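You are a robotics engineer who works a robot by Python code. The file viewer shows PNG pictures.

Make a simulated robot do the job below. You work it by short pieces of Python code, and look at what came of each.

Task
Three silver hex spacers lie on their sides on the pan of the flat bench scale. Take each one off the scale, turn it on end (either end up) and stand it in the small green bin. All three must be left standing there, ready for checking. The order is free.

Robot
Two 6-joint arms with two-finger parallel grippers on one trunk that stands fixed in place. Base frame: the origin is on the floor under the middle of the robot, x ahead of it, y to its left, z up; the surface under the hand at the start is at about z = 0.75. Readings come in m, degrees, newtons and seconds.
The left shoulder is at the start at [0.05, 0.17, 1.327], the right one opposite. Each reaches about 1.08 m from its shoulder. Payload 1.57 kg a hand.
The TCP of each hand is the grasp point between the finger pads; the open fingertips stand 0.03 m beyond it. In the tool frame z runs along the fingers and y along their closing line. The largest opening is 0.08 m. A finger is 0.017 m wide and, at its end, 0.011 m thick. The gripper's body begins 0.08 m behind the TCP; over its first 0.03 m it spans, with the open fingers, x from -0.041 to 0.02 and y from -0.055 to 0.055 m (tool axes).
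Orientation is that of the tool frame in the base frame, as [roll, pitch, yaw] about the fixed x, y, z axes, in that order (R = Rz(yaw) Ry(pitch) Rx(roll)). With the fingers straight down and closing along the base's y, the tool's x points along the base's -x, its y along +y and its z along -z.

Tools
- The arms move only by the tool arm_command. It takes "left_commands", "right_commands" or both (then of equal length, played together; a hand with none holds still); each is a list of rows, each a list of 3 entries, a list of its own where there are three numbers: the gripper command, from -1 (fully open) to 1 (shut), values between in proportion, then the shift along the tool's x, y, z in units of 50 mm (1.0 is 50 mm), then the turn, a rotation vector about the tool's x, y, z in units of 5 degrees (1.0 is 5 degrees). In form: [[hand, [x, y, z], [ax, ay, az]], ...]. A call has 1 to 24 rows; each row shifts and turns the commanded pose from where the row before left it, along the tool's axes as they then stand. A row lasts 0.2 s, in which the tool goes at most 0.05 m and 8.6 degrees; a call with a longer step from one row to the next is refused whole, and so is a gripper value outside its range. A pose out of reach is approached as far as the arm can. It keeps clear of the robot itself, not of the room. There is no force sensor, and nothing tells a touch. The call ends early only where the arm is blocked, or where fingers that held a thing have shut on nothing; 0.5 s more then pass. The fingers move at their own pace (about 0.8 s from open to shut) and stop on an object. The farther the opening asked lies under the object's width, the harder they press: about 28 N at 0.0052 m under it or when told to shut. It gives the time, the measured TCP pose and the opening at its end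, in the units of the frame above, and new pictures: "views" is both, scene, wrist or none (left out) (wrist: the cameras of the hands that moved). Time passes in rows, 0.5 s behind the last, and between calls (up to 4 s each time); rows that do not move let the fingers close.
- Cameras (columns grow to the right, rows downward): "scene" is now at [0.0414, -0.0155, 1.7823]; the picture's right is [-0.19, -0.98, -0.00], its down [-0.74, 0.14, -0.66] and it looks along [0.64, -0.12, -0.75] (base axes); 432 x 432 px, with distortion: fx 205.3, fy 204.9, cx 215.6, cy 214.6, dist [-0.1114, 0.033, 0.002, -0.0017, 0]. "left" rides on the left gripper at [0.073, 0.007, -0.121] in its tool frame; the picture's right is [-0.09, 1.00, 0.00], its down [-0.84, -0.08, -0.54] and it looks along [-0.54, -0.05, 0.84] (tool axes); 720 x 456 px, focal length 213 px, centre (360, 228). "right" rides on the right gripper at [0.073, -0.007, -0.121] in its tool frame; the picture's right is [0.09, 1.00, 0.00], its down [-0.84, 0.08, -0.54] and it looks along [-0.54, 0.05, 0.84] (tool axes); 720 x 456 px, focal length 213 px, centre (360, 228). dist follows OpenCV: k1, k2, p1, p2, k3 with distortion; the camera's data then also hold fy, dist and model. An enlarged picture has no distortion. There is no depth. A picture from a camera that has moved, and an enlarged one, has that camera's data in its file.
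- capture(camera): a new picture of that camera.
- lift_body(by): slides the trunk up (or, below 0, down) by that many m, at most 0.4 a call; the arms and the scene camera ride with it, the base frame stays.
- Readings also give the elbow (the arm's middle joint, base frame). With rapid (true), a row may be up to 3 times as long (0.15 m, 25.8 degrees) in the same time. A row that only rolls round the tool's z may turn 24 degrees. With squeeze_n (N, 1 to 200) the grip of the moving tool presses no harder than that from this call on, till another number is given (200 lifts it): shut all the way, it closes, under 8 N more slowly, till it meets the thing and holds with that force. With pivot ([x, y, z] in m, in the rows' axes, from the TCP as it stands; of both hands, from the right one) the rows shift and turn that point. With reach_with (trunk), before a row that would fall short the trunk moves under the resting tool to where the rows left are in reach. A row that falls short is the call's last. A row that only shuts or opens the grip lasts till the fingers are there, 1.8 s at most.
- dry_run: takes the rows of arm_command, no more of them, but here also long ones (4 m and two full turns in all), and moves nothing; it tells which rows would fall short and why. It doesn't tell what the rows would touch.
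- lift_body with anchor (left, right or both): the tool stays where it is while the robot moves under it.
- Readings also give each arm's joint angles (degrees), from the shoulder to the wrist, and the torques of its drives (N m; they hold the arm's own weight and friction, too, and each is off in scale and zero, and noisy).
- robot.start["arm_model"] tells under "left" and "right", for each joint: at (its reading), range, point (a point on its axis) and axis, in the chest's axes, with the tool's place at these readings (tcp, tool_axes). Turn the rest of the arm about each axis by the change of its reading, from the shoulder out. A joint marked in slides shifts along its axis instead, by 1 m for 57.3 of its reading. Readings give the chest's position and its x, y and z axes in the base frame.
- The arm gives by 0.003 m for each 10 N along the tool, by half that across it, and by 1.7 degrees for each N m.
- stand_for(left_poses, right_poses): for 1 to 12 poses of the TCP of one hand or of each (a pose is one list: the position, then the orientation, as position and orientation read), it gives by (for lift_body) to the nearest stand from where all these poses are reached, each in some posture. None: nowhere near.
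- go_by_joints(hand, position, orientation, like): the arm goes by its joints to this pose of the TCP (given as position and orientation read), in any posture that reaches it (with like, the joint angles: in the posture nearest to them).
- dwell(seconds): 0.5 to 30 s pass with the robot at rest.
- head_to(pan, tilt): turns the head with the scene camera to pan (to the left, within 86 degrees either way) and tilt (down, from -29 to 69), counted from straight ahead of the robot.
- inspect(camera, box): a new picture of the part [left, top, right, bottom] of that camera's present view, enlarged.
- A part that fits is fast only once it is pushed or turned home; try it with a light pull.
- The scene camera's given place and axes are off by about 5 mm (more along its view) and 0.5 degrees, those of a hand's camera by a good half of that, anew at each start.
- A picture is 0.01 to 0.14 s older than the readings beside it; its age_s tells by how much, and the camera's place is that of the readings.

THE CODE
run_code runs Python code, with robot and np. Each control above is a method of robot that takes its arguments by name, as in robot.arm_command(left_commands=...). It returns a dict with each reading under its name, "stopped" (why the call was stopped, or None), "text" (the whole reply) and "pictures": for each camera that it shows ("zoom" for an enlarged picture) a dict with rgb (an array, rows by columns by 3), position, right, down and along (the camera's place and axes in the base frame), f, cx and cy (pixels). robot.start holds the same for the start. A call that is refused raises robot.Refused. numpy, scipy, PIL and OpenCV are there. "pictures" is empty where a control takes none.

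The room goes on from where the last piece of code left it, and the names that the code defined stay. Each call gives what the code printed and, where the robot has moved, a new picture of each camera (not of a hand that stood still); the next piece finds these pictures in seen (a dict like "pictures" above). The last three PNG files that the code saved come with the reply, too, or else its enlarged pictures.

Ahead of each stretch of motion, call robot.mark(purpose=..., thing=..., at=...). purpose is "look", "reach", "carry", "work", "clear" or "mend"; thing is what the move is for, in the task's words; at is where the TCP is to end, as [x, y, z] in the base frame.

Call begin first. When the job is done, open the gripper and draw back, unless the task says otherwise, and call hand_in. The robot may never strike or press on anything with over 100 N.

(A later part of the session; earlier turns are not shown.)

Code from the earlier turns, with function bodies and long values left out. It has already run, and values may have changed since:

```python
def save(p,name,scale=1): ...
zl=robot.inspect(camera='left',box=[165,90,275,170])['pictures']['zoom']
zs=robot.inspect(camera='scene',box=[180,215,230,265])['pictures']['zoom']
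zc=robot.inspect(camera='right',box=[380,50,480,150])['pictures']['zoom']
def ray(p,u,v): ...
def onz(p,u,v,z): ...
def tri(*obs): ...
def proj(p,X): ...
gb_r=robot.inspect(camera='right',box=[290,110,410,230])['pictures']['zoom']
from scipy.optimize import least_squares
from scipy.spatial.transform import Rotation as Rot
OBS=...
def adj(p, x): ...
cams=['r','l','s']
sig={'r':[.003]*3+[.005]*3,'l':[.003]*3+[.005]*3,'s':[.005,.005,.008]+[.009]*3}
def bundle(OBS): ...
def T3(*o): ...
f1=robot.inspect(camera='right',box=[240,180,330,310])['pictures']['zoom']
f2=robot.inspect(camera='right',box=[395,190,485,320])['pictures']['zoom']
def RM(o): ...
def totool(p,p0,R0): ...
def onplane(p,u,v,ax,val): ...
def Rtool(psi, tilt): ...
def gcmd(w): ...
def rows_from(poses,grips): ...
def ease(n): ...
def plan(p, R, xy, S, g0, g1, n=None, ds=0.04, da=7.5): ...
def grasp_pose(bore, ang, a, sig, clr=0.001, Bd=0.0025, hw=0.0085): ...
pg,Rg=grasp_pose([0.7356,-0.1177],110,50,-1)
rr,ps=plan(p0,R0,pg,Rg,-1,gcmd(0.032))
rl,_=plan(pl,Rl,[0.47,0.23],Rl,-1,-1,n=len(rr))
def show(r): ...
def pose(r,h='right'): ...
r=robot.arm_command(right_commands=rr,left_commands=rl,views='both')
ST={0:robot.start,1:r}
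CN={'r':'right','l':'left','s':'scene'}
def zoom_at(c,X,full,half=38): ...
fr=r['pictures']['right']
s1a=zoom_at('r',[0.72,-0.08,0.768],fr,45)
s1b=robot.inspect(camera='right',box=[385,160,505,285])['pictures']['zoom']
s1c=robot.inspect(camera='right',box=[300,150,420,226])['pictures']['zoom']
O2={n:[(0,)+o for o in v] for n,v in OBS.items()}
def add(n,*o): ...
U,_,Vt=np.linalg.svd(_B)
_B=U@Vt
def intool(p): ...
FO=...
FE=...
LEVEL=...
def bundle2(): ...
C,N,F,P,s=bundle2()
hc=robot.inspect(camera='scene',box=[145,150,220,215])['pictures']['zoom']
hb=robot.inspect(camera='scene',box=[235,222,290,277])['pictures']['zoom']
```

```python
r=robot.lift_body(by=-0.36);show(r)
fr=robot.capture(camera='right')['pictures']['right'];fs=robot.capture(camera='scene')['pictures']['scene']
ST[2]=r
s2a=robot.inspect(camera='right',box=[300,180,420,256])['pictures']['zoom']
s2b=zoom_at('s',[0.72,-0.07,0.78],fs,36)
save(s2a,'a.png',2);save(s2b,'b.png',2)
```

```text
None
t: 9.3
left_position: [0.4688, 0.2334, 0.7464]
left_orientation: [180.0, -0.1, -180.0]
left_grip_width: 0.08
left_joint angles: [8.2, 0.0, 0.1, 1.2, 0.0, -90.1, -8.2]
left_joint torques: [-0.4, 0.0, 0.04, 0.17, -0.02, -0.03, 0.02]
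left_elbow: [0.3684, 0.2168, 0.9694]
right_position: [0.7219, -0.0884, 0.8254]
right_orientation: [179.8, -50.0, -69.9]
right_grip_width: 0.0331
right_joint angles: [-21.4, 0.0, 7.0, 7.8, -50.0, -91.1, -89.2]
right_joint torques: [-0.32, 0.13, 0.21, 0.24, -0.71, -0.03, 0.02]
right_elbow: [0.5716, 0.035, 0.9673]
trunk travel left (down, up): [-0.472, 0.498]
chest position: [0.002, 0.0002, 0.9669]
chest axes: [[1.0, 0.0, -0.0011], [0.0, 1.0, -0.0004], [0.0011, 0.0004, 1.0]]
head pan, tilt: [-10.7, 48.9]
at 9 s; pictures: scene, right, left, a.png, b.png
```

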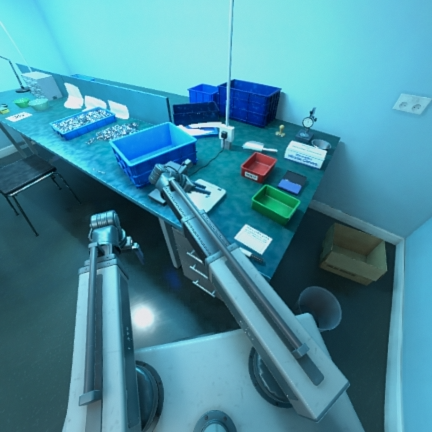

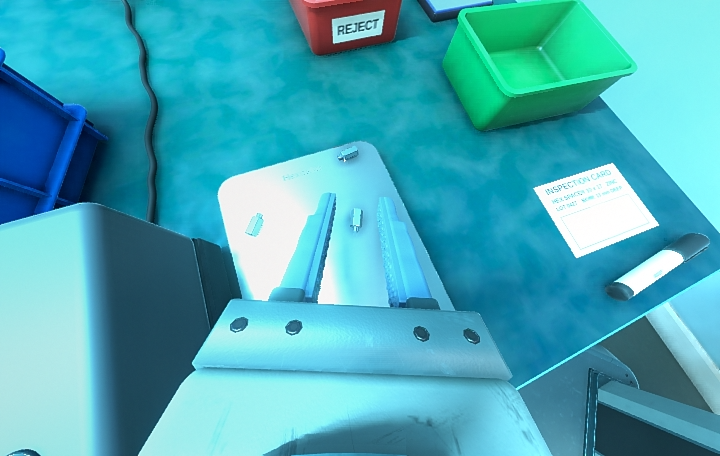

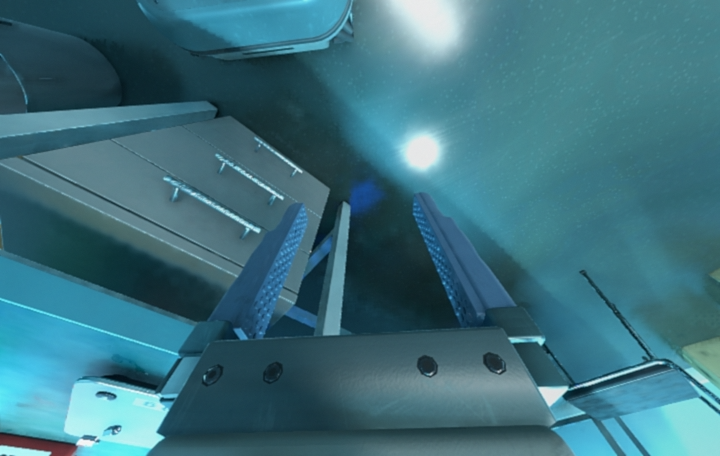

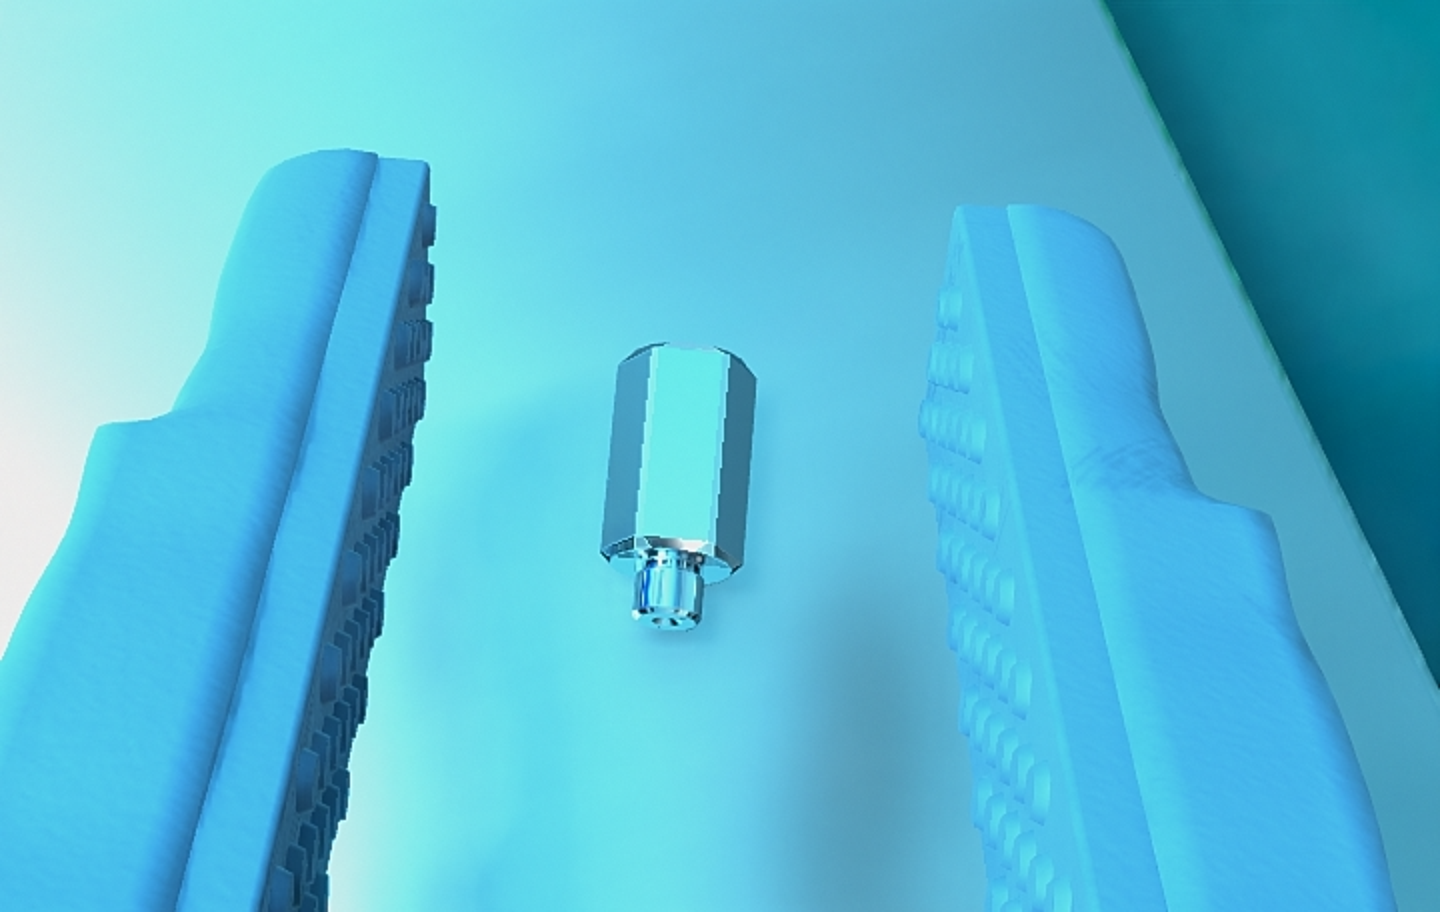

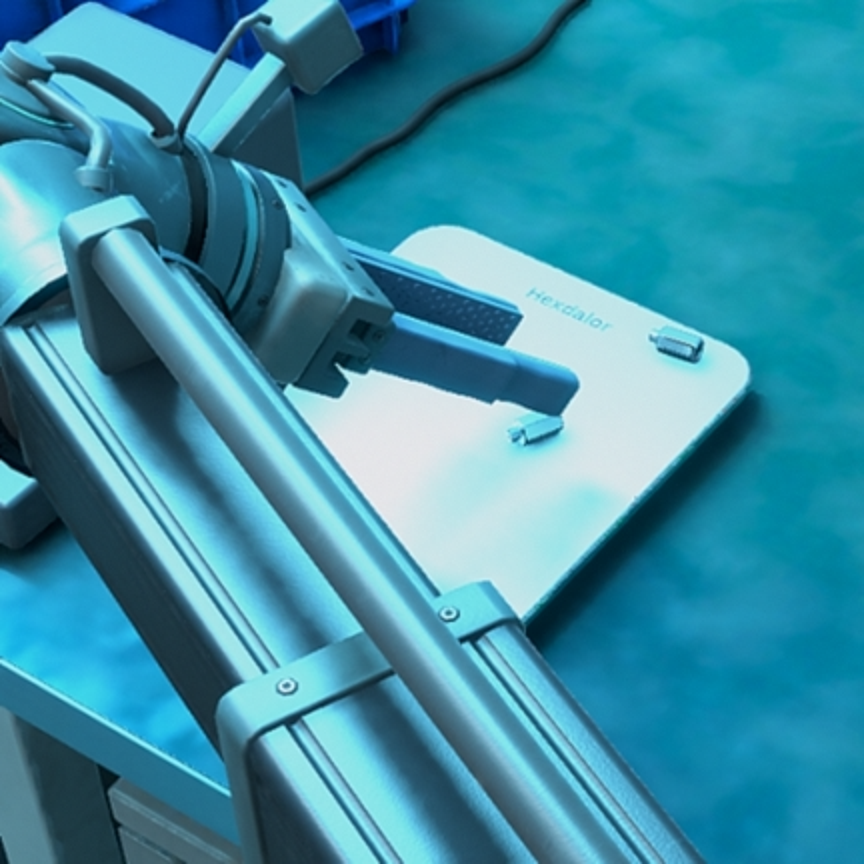

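```python
s2c=robot.inspect(camera='right',box=[235,135,375,245])['pictures']['zoom']
s2d=robot.inspect(camera='right',box=[520,155,680,265])['pictures']['zoom']
s2e=robot.inspect(camera='right',box=[300,0,420,76])['pictures']['zoom']
save(s2c,'a.png',2);save(s2d,'b.png',2);save(s2e,'c.png',2)
```

```text
at 9 s; pictures: a.png, b.png, c.png
```

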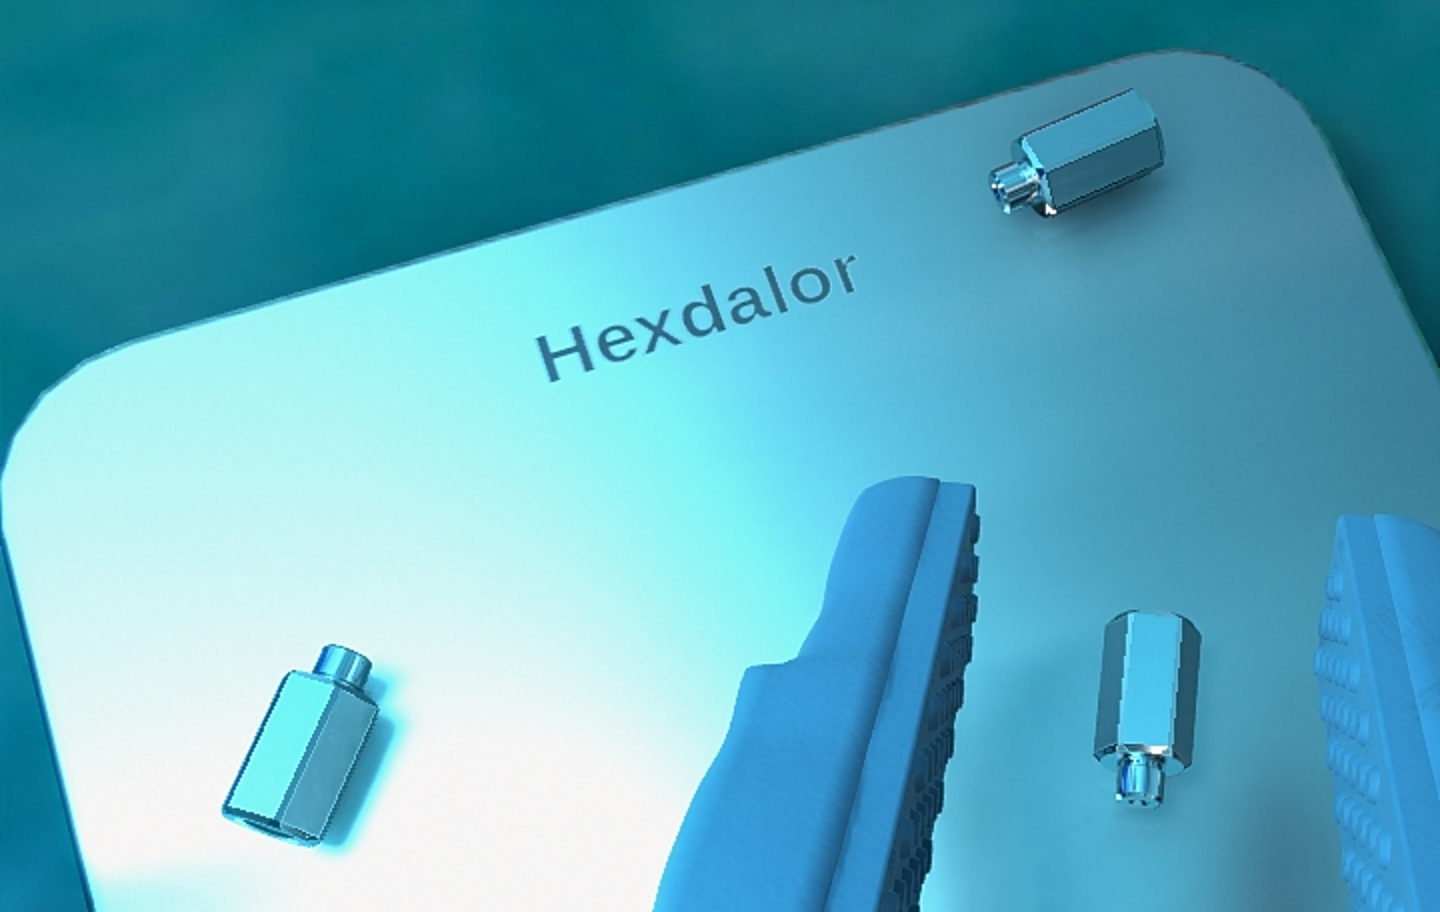

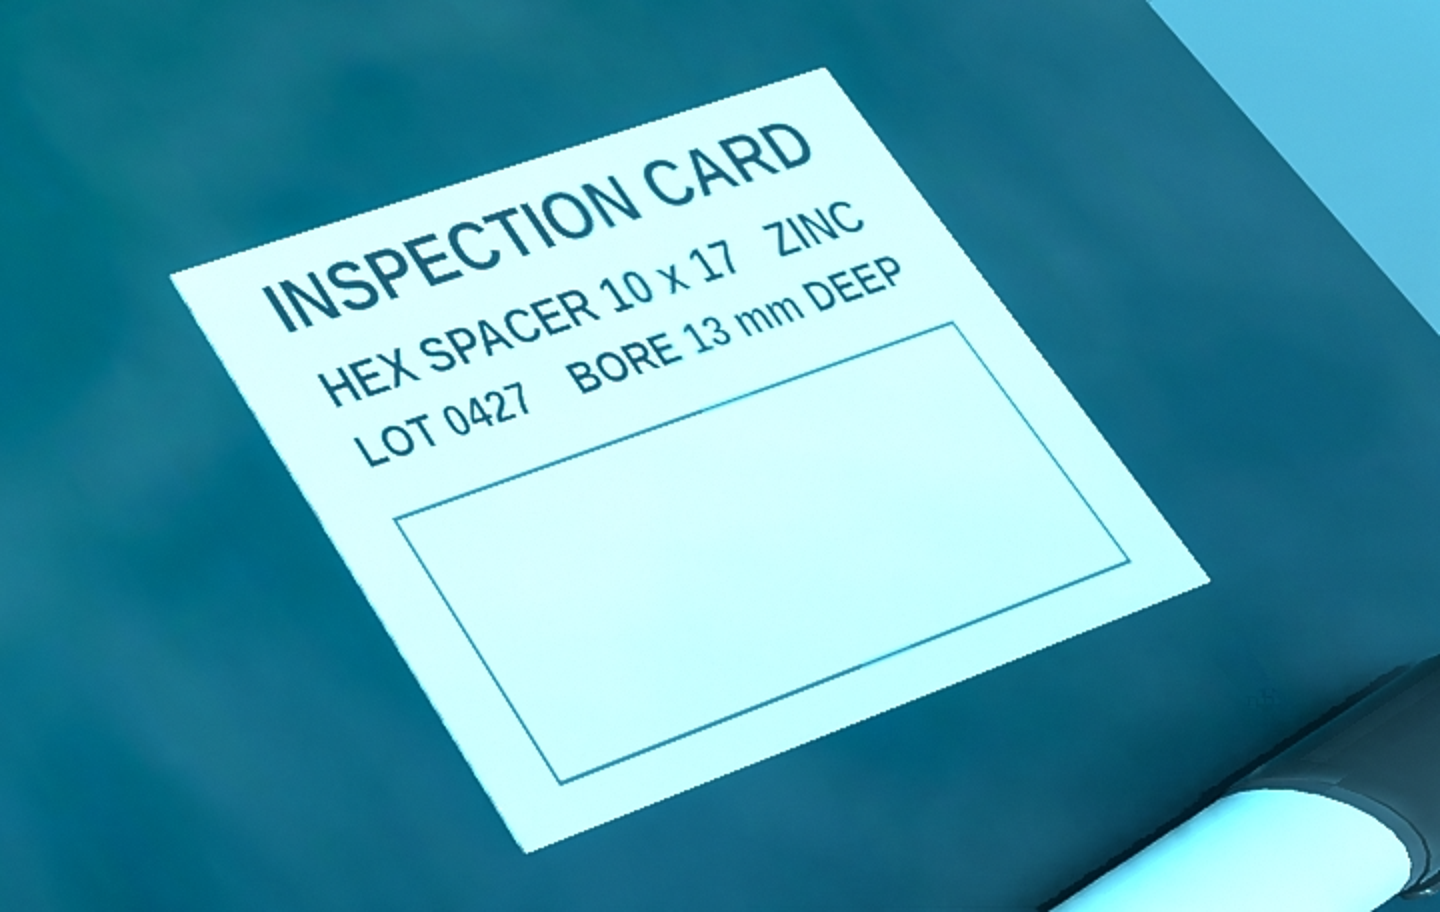

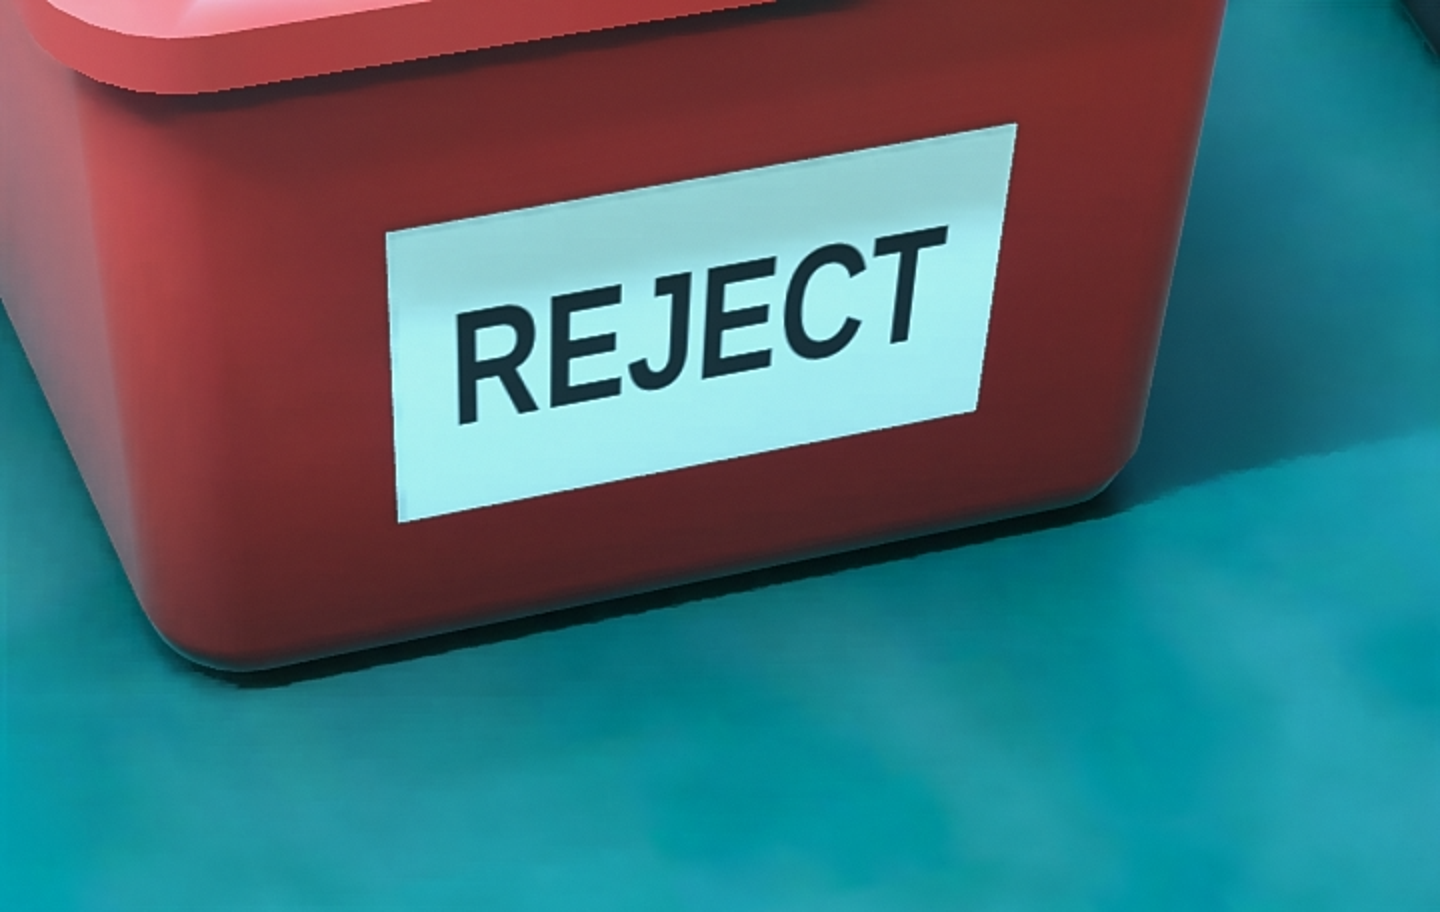

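```python
s2f=zoom_at('s',[0.745,-0.13,0.785],fs,17)
s2g=robot.inspect(camera='right',box=[435,0,645,135])['pictures']['zoom']
s2h=robot.inspect(camera='scene',box=[222,165,317,260])['pictures']['zoom']
save(s2f,'a.png',2);save(s2g,'b.png',2);save(s2h,'c.png',2)
```

```text
at 9 s; pictures: a.png, b.png, c.png
```

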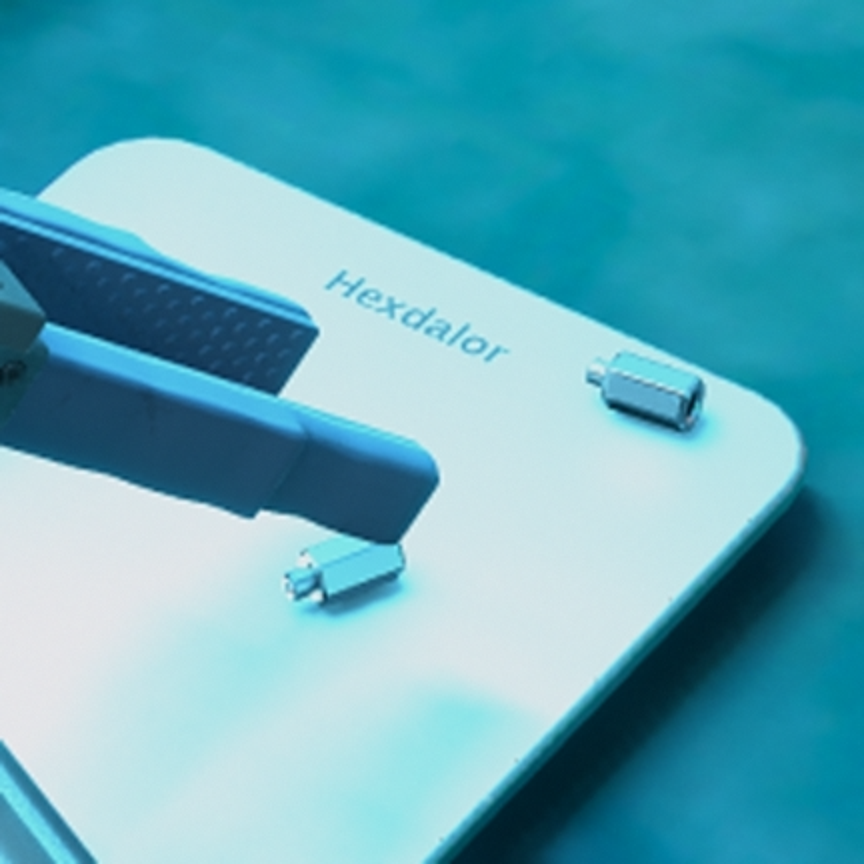

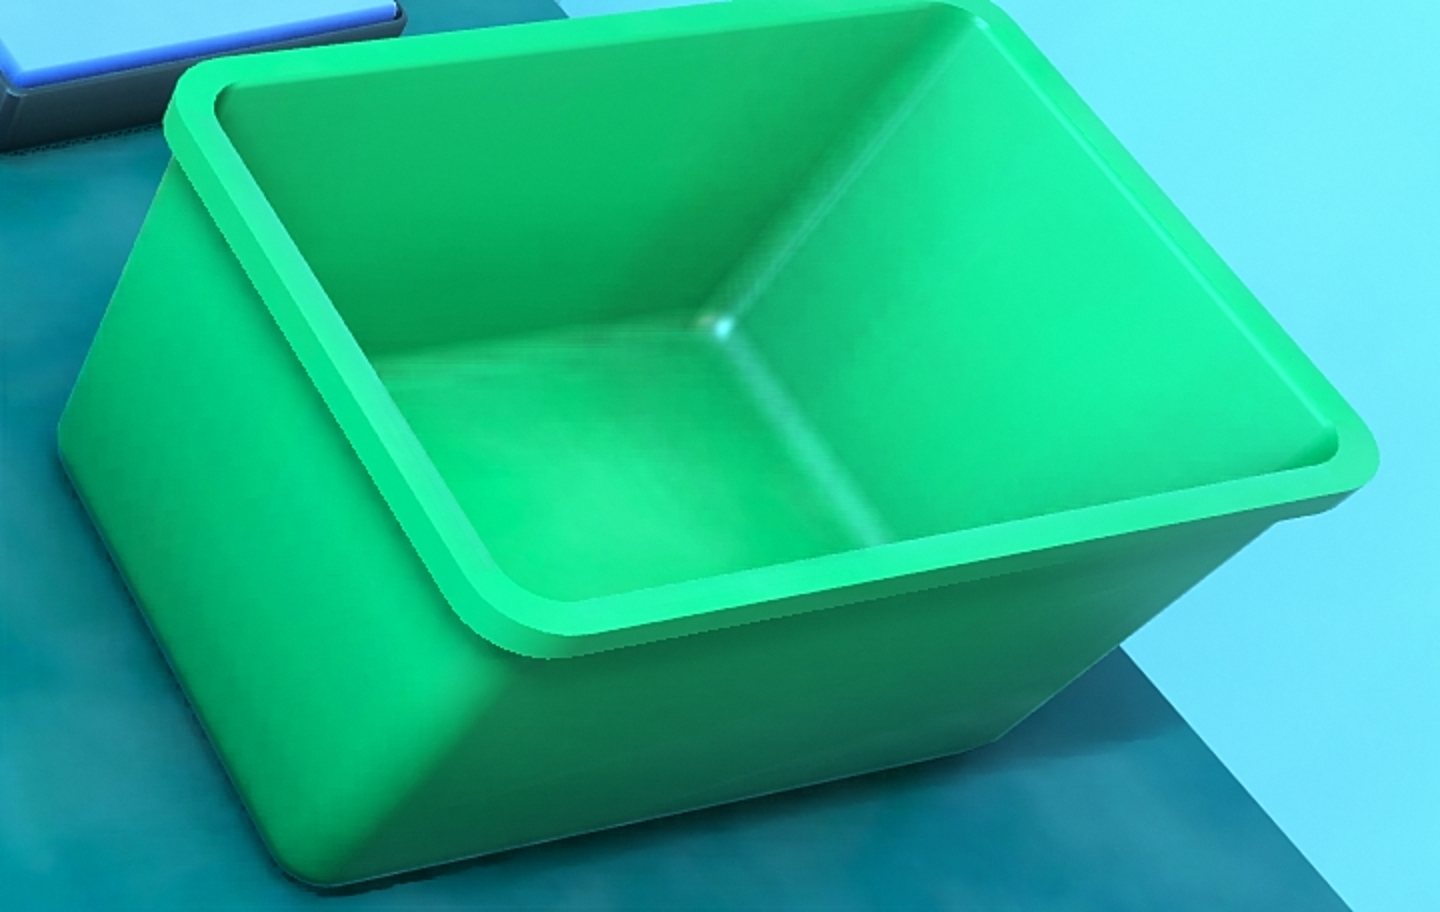

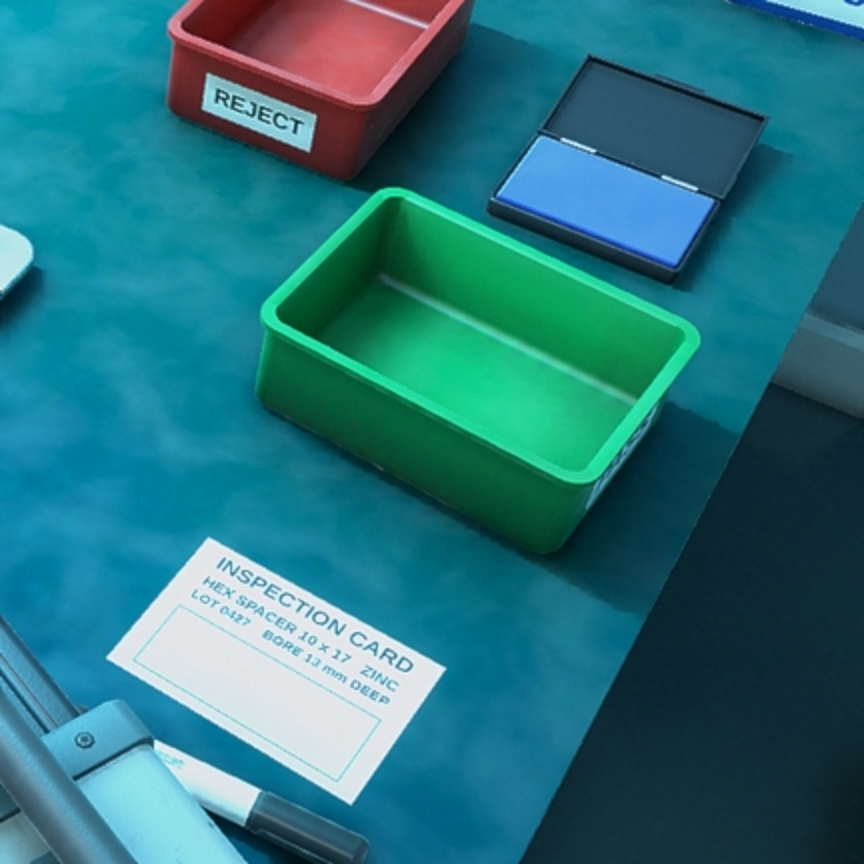

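```python
for n,u,v in [('c1',825,67),('c2',169,275),('c3',526,854),('c4',1212,581)]: add(n,2,'r',s2d,u,v,2)
for n,u,v in [('r1',976,410),('r2',1017,123),('r3',386,233),('r4',398,523)]: add(n,2,'r',s2e,u,v,2)
for n,u,v in [('c1',446,668),('c2',209,537),('c3',107,657),('c4',351,805),('r1',309,152),('r2',316,115),('r3',206,73),('r4',202,109)]: add(n,2,'s',s2h,u,v,2)
add('mid',2,'r',s2a,679,467,2);add('mid',2,'s',s2f,355,568,2)
add('corner',2,'r',s2c,1089,153,2);add('corner',2,'s',s2f,653,391,2)
add('prn',2,'r',s2c,300,757,2)
add('o',2,'r',s2c,811,283,2);add('o',2,'s',s2f,474,346,2);add('o',1,'r',s1a,579,134,2);add('o',0,'s',zs,571,296,2)
add('H',2,'r',s2c,564,352,2);add('H',2,'s',s2f,343,287,2);add('H',0,'s',zs,503,259,2)
LEVEL+=[('o','d1',0),('H','d1',0)]
C,N,F,P,s=bundle2()
print(C,F,s.cost,len(s.fun),len(s.x));print(N)
for n in P:print(n,P[n])
def A(k,c,p): return adj(p,C[c]+N.get((k,c),0))
def toolpose(k,p):
    w=A(k,'r',p);t=adj(intool(p),C['r'])
    Bw=np.stack([w['right'],w['down'],w['along']],1);Bt=np.stack([t['right'],t['down'],t['along']],1)
    R=Bw@Bt.T;return w['position']-R@t['position'],R
pt,Rt=toolpose(2,s2a);print('tool',pt,Rot.from_matrix(Rt).as_euler('xyz',degrees=True))
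x,e=tri((A(2,'r',s2a),427/2,160/2),(A(2,'s',s2f),320/2,330/2));print('pad corner',x,e,Rt.T@(x-pt))
def spacer(k,p,b1,b2,s1,s2,z,sc=2):
    q=A(k,'r',p);g=lambda t:onz(q,t[0]/sc,t[1]/sc,z)
    b=(g(b1)+g(b2))/2;s_=(g(s1)+g(s2))/2
    print('centre',(b+s_)/2,'len',np.linalg.norm(s_-b).round(4),'w',np.linalg.norm(g(b1)-g(b2)).round(4),'ang',np.degrees(np.arctan2(*(s_-b)[[1,0]])).round(1))
ZP=P['o'][2]
spacer(2,s2a,(617,365),(757,378),(600,555),(743,568),ZP+0.005)
spacer(2,s2a,(652,345),(727,350),(635,537),(714,543),ZP+0.010)
spacer(2,s2c,(1134,89),(1158,122),(1021,139),(1043,173),ZP+0.010)
spacer(2,s2c,(224,805),(277,821),(286,673),(336,686),ZP+0.010)
# bin rim: fit rectangle to outer-edge points
E=[(0,'r',gb_r,[(3,450,290),(3,680,103),(1,830,148),(1,1070,545),(0,1040,685),(0,820,820),(2,680,778),(2,410,463)]),
   (2,'r',s2g,[(2,300,50),(2,780,8),(3,1060,85),(3,1330,380),(1,700,614),(1,1250,510)]),
   (2,'s',s2h,[(2,450,209),(2,650,299),(0,350,215),(0,290,278)]),
   (1,'r',s1b,[(2,400,87),(2,680,23),(3,775,72),(3,850,233),(1,530,400),(1,800,326)])]
def rr_(x):
    u=np.array([np.cos(x[2]),np.sin(x[2]),0]);v=np.array([-u[1],u[0],0]);o=[]
    for k,c,p,pts in E:
        for e,a,b in pts:
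            d=onz(A(k,c,p),a/2,b/2,x[5])-[x[0],x[1],0]
            o.append([d@u-x[3],d@v-x[4],-d@v-x[4],-d@u-x[3]][e])
    return o
sb=least_squares(rr_,[0.615,-0.39,0.7,0.09,0.065,0.81]);print('bin',sb.x,np.degrees(sb.x[2]),np.abs(sb.fun).max())
```

```text
{'r': array([ 0.0024, -0.0013, -0.0057, -0.0007,  0.0008,  0.0023]), 'l': array([ 0.0012, -0.0046,  0.0032, -0.0009, -0.0016,  0.0015]), 's': array([ 0.0005, -0.004 ,  0.004 ,  0.0085, -0.0003,  0.0004])} [ 0.0011 -0.0005  0.    ] 41.51760318512942 264 120
{(0, 'l'): array([ 0.0001, -0.0005,  0.0004, -0.0002, -0.0003,  0.0003]), (0, 'r'): array([-0.0003, -0.0001, -0.    ,  0.0008,  0.0002,  0.0014]), (0, 's'): array([ 0.0001, -0.0001,  0.0004,  0.0008,  0.0002, -0.0016]), (1, 'r'): array([-0.0002,  0.0001, -0.0006, -0.0005, -0.0011, -0.    ]), (2, 'r'): array([ 0.    , -0.0002, -0.    ,  0.0004, -0.0007, -0.0003]), (2, 's'): array([-0.    , -0.0001, -0.0003, -0.0002, -0.0002,  0.0016])}
T [ 0.6359 -0.0479  0.7682]
d1 [ 0.6455 -0.0214  0.7676]
d2 [ 0.6616 -0.0377  0.7675]
d3 [0.7044 0.0045 0.7674]
d4 [0.6877 0.0209 0.7674]
feed [0.7873 0.0552 0.8646]
on [0.8267 0.095  0.8645]
led [0.8396 0.0822 0.864 ]
r1 [ 0.8067 -0.374   0.7634]
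r2 [ 0.8068 -0.374   0.7894]
r3 [ 0.8565 -0.3243  0.7894]
r4 [ 0.8564 -0.3242  0.7634]
c1 [ 0.4603 -0.3255  0.7496]
c2 [ 0.5536 -0.2412  0.7496]
c3 [ 0.4942 -0.1758  0.7498]
c4 [ 0.4011 -0.2599  0.7499]
mid [ 0.729  -0.1088  0.7722]
corner [ 0.7647 -0.1722  0.7728]
prn [ 0.8107 -0.0629  0.7726]
o [ 0.7895 -0.1423  0.7678]
H [ 0.8119 -0.1208  0.7676]
tool [ 0.7228 -0.0872  0.8244] [179.8117 -49.9798 -69.8337]
pad corner [ 0.7488 -0.1073  0.8121] [0.0001, 0.0001] [ 0.0085 -0.0175  0.0291]
centre [ 0.7289 -0.1085  0.7728] len 0.016 w 0.0113 ang 109.2
centre [ 0.729  -0.1086  0.7778] len 0.0159 w 0.0059 ang 109.4
centre [ 0.7646 -0.1715  0.7778] len 0.0162 w 0.0056 ang 53.4
centre [ 0.8104 -0.0626  0.7778] len 0.0156 w 0.0059 ang -81.9
bin [ 0.6131 -0.3888  0.701   0.0896  0.0665  0.8083] 40.16620196587415 0.0030446949196967776
at 9 s; pictures: none, as the robot has not moved
```

```python
r=robot.lift_body(by=-0.030);show(r)
fs=robot.capture(camera='scene')['pictures']['scene']
s3a=robot.inspect(camera='right',box=[300,170,420,246])['pictures']['zoom']
s3b=zoom_at('s',[0.735,-0.12,0.775],fs,17)
s3c=robot.inspect(camera='right',box=[210,105,390,235])['pictures']['zoom']
save(s3a,'a.png',2);save(s3b,'b.png',2);save(s3c,'c.png',2)
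```

```text
None
t: 10.2
left_position: [0.4691, 0.2314, 0.7152]
left_orientation: [180.0, -0.1, -180.0]
left_grip_width: 0.08
left_joint angles: [8.3, 0.0, 0.1, 1.2, 0.0, -90.1, -8.3]
left_joint torques: [-0.54, 0.03, -0.26, -0.18, -0.01, -0.04, 0.04]
left_elbow: [0.3698, 0.2161, 0.9373]
right_position: [0.7225, -0.088, 0.796]
right_orientation: [179.8, -50.0, -69.9]
right_grip_width: 0.0331
right_joint angles: [-21.4, 0.0, 7.1, 7.8, -50.0, -91.1, -89.2]
right_joint torques: [-0.38, 0.12, 0.22, -0.07, -0.87, -0.07, 0.02]
right_elbow: [0.5698, 0.0354, 0.9368]
trunk travel left (down, up): [-0.442, 0.528]
chest position: [0.0006, -0.0002, 0.9371]
chest axes: [[1.0, 0.0, -0.0011], [0.0, 1.0, -0.0004], [0.0011, 0.0004, 1.0]]
head pan, tilt: [-10.7, 48.9]
at 10 s; pictures: scene, right, left, a.png, b.png, c.png
```

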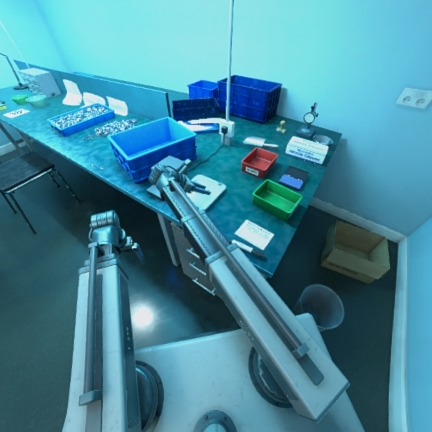

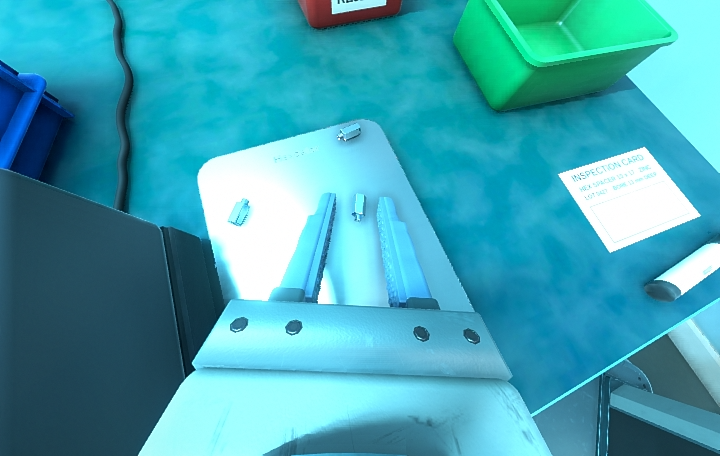

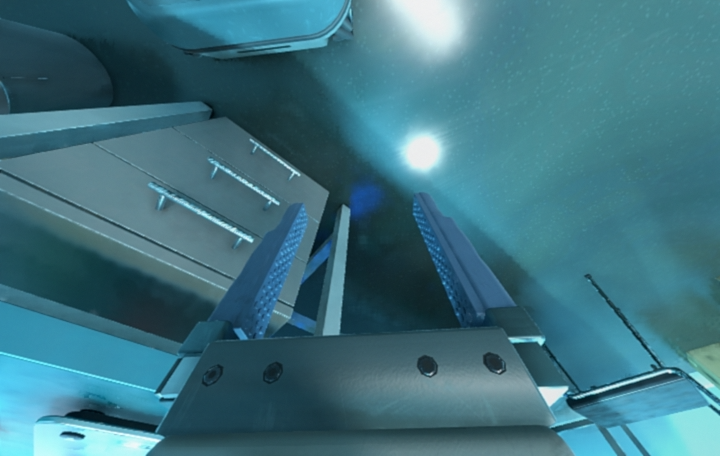

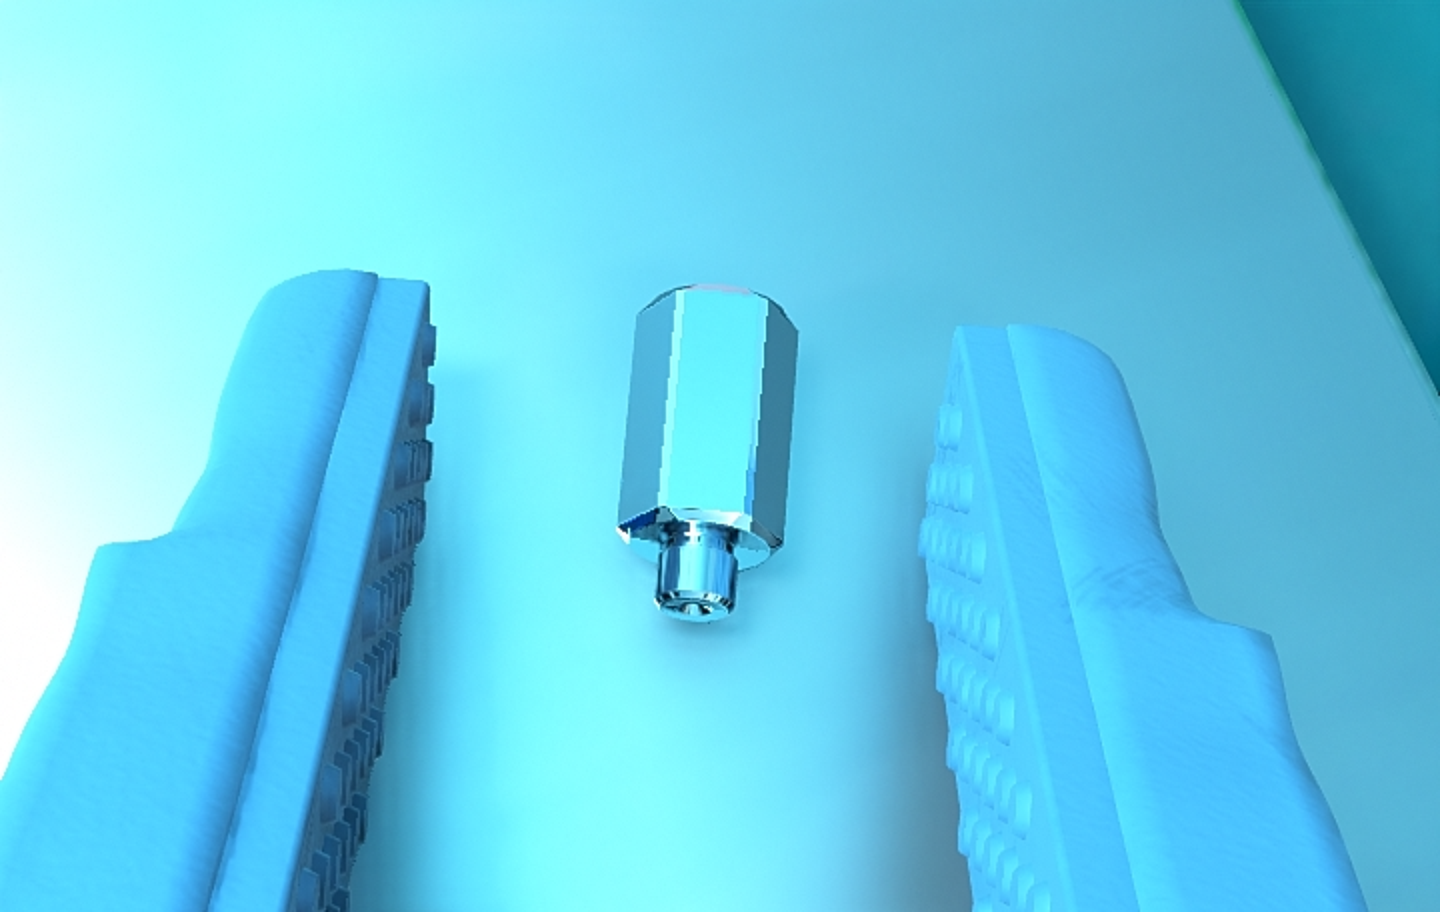

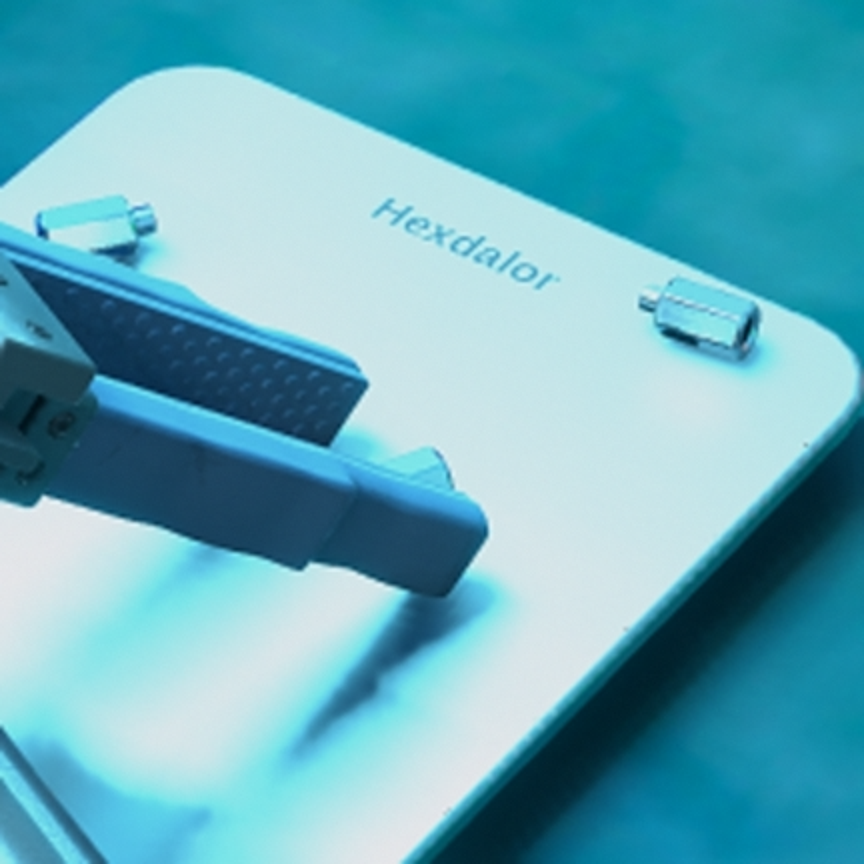

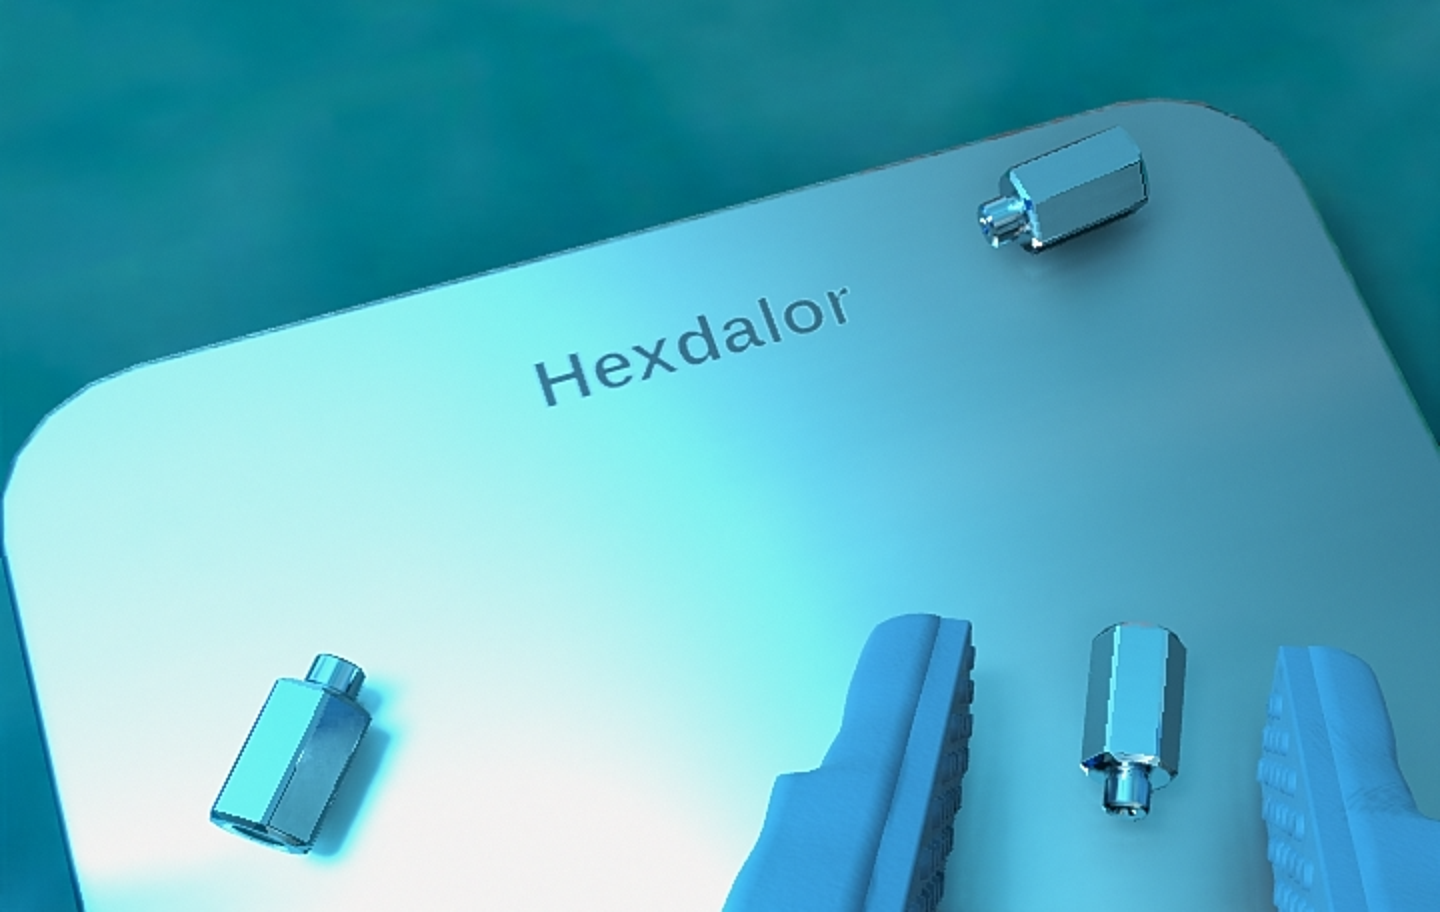

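```python
add('mid',3,'r',s3a,708.5,429,2);add('corner',3,'r',s3c,1075,190,2);add('prn',3,'r',s3c,291,765,2);add('o',3,'r',s3c,805,313,2);add('H',3,'r',s3c,561,378,2)
add('corner',3,'s',s3b,707,319,2);add('o',3,'s',s3b,524,273,2);add('H',3,'s',s3b,389,215,2)
C,N,F,P,s=bundle2();print(C['r'],s.cost)
pt,Rt=toolpose(3,s3a);print('tool',pt,Rot.from_matrix(Rt).as_euler('xyz',degrees=True),'pan',P['o'][2],'card',P['c1'][2],P['c2'][2])
x,e=tri((A(3,'r',s3a),427/2,280/2),(A(3,'s',s3b),369/2,383/2));print('pad corner',x,e,Rt.T@(x-pt))
print('A',pt+Rt@[-0.008,0,0.03],'B',pt+Rt@[0.008,0,0.03],'mid',P['mid'],'in tool',Rt.T@(P['mid']-pt))
spacer(3,s3a,(637,316),(798,331),(616,529),(783,543),P['o'][2]+0.005)
```

```text
[ 0.0024 -0.0013 -0.0058 -0.0008  0.0008  0.0022] 45.73334206849337
tool [ 0.7229 -0.087   0.7935] [179.8171 -49.9975 -69.8269] pan 0.7678415504869548 card 0.7495732392837376 0.7496081857440021
pad corner [ 0.7489 -0.1072  0.7811] [0.0001, 0.0001] [ 0.0085 -0.0175  0.0293]
A [ 0.7289 -0.1038  0.7681] B [ 0.7325 -0.1135  0.7803] mid [ 0.729  -0.109   0.7721] in tool [-0.0017  0.0017  0.0312]
centre [ 0.7289 -0.1088  0.7728] len 0.0157 w 0.0111 ang 108.9
at 10 s; pictures: none, as the robot has not moved
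```

```python
r=robot.arm_command(right_commands=[[gcmd(0.022),[0,0.0015/0.05,0],[0,0,0]],[1,[0,0,0],[0,0,0]]],squeeze_n=12,views='none');show(r)
s4a=robot.inspect(camera='right',box=[300,170,420,246])['pictures']['zoom']
s4b=zoom_at('s',[0.735,-0.12,0.775],fs,17)
save(s4a,'a.png',2);save(s4b,'b.png',2)
```

```text
None
t: 12.7
left_position: [0.4689, 0.2313, 0.7153]
left_orientation: [180.0, -0.1, -180.0]
left_grip_width: 0.08
left_joint angles: [8.3, 0.0, 0.1, 1.2, 0.0, -90.1, -8.2]
left_joint torques: [0.05, 0.04, -0.33, -0.25, -0.02, 0.0, 0.0]
left_elbow: [0.3698, 0.2161, 0.9373]
right_position: [0.7215, -0.0883, 0.794]
right_orientation: [179.8, -50.1, -69.7]
right_grip_width: 0.011
right_joint angles: [-21.4, 0.0, 7.0, 7.8, -50.0, -91.2, -89.2]
right_joint torques: [-0.27, 0.12, 0.48, 0.2, -0.55, 0.0, 0.01]
right_elbow: [0.5697, 0.0373, 0.9345]
right joints allow a turn about the tool's z of: [260.0, -80.0]
trunk travel left (down, up): [-0.442, 0.528]
chest position: [0.0006, -0.0002, 0.9371]
chest axes: [[1.0, 0.0, -0.001], [0.0, 1.0, -0.0004], [0.001, 0.0004, 1.0]]
head pan, tilt: [-10.7, 48.9]
at 13 s; pictures: scene, right, a.png, b.png
```

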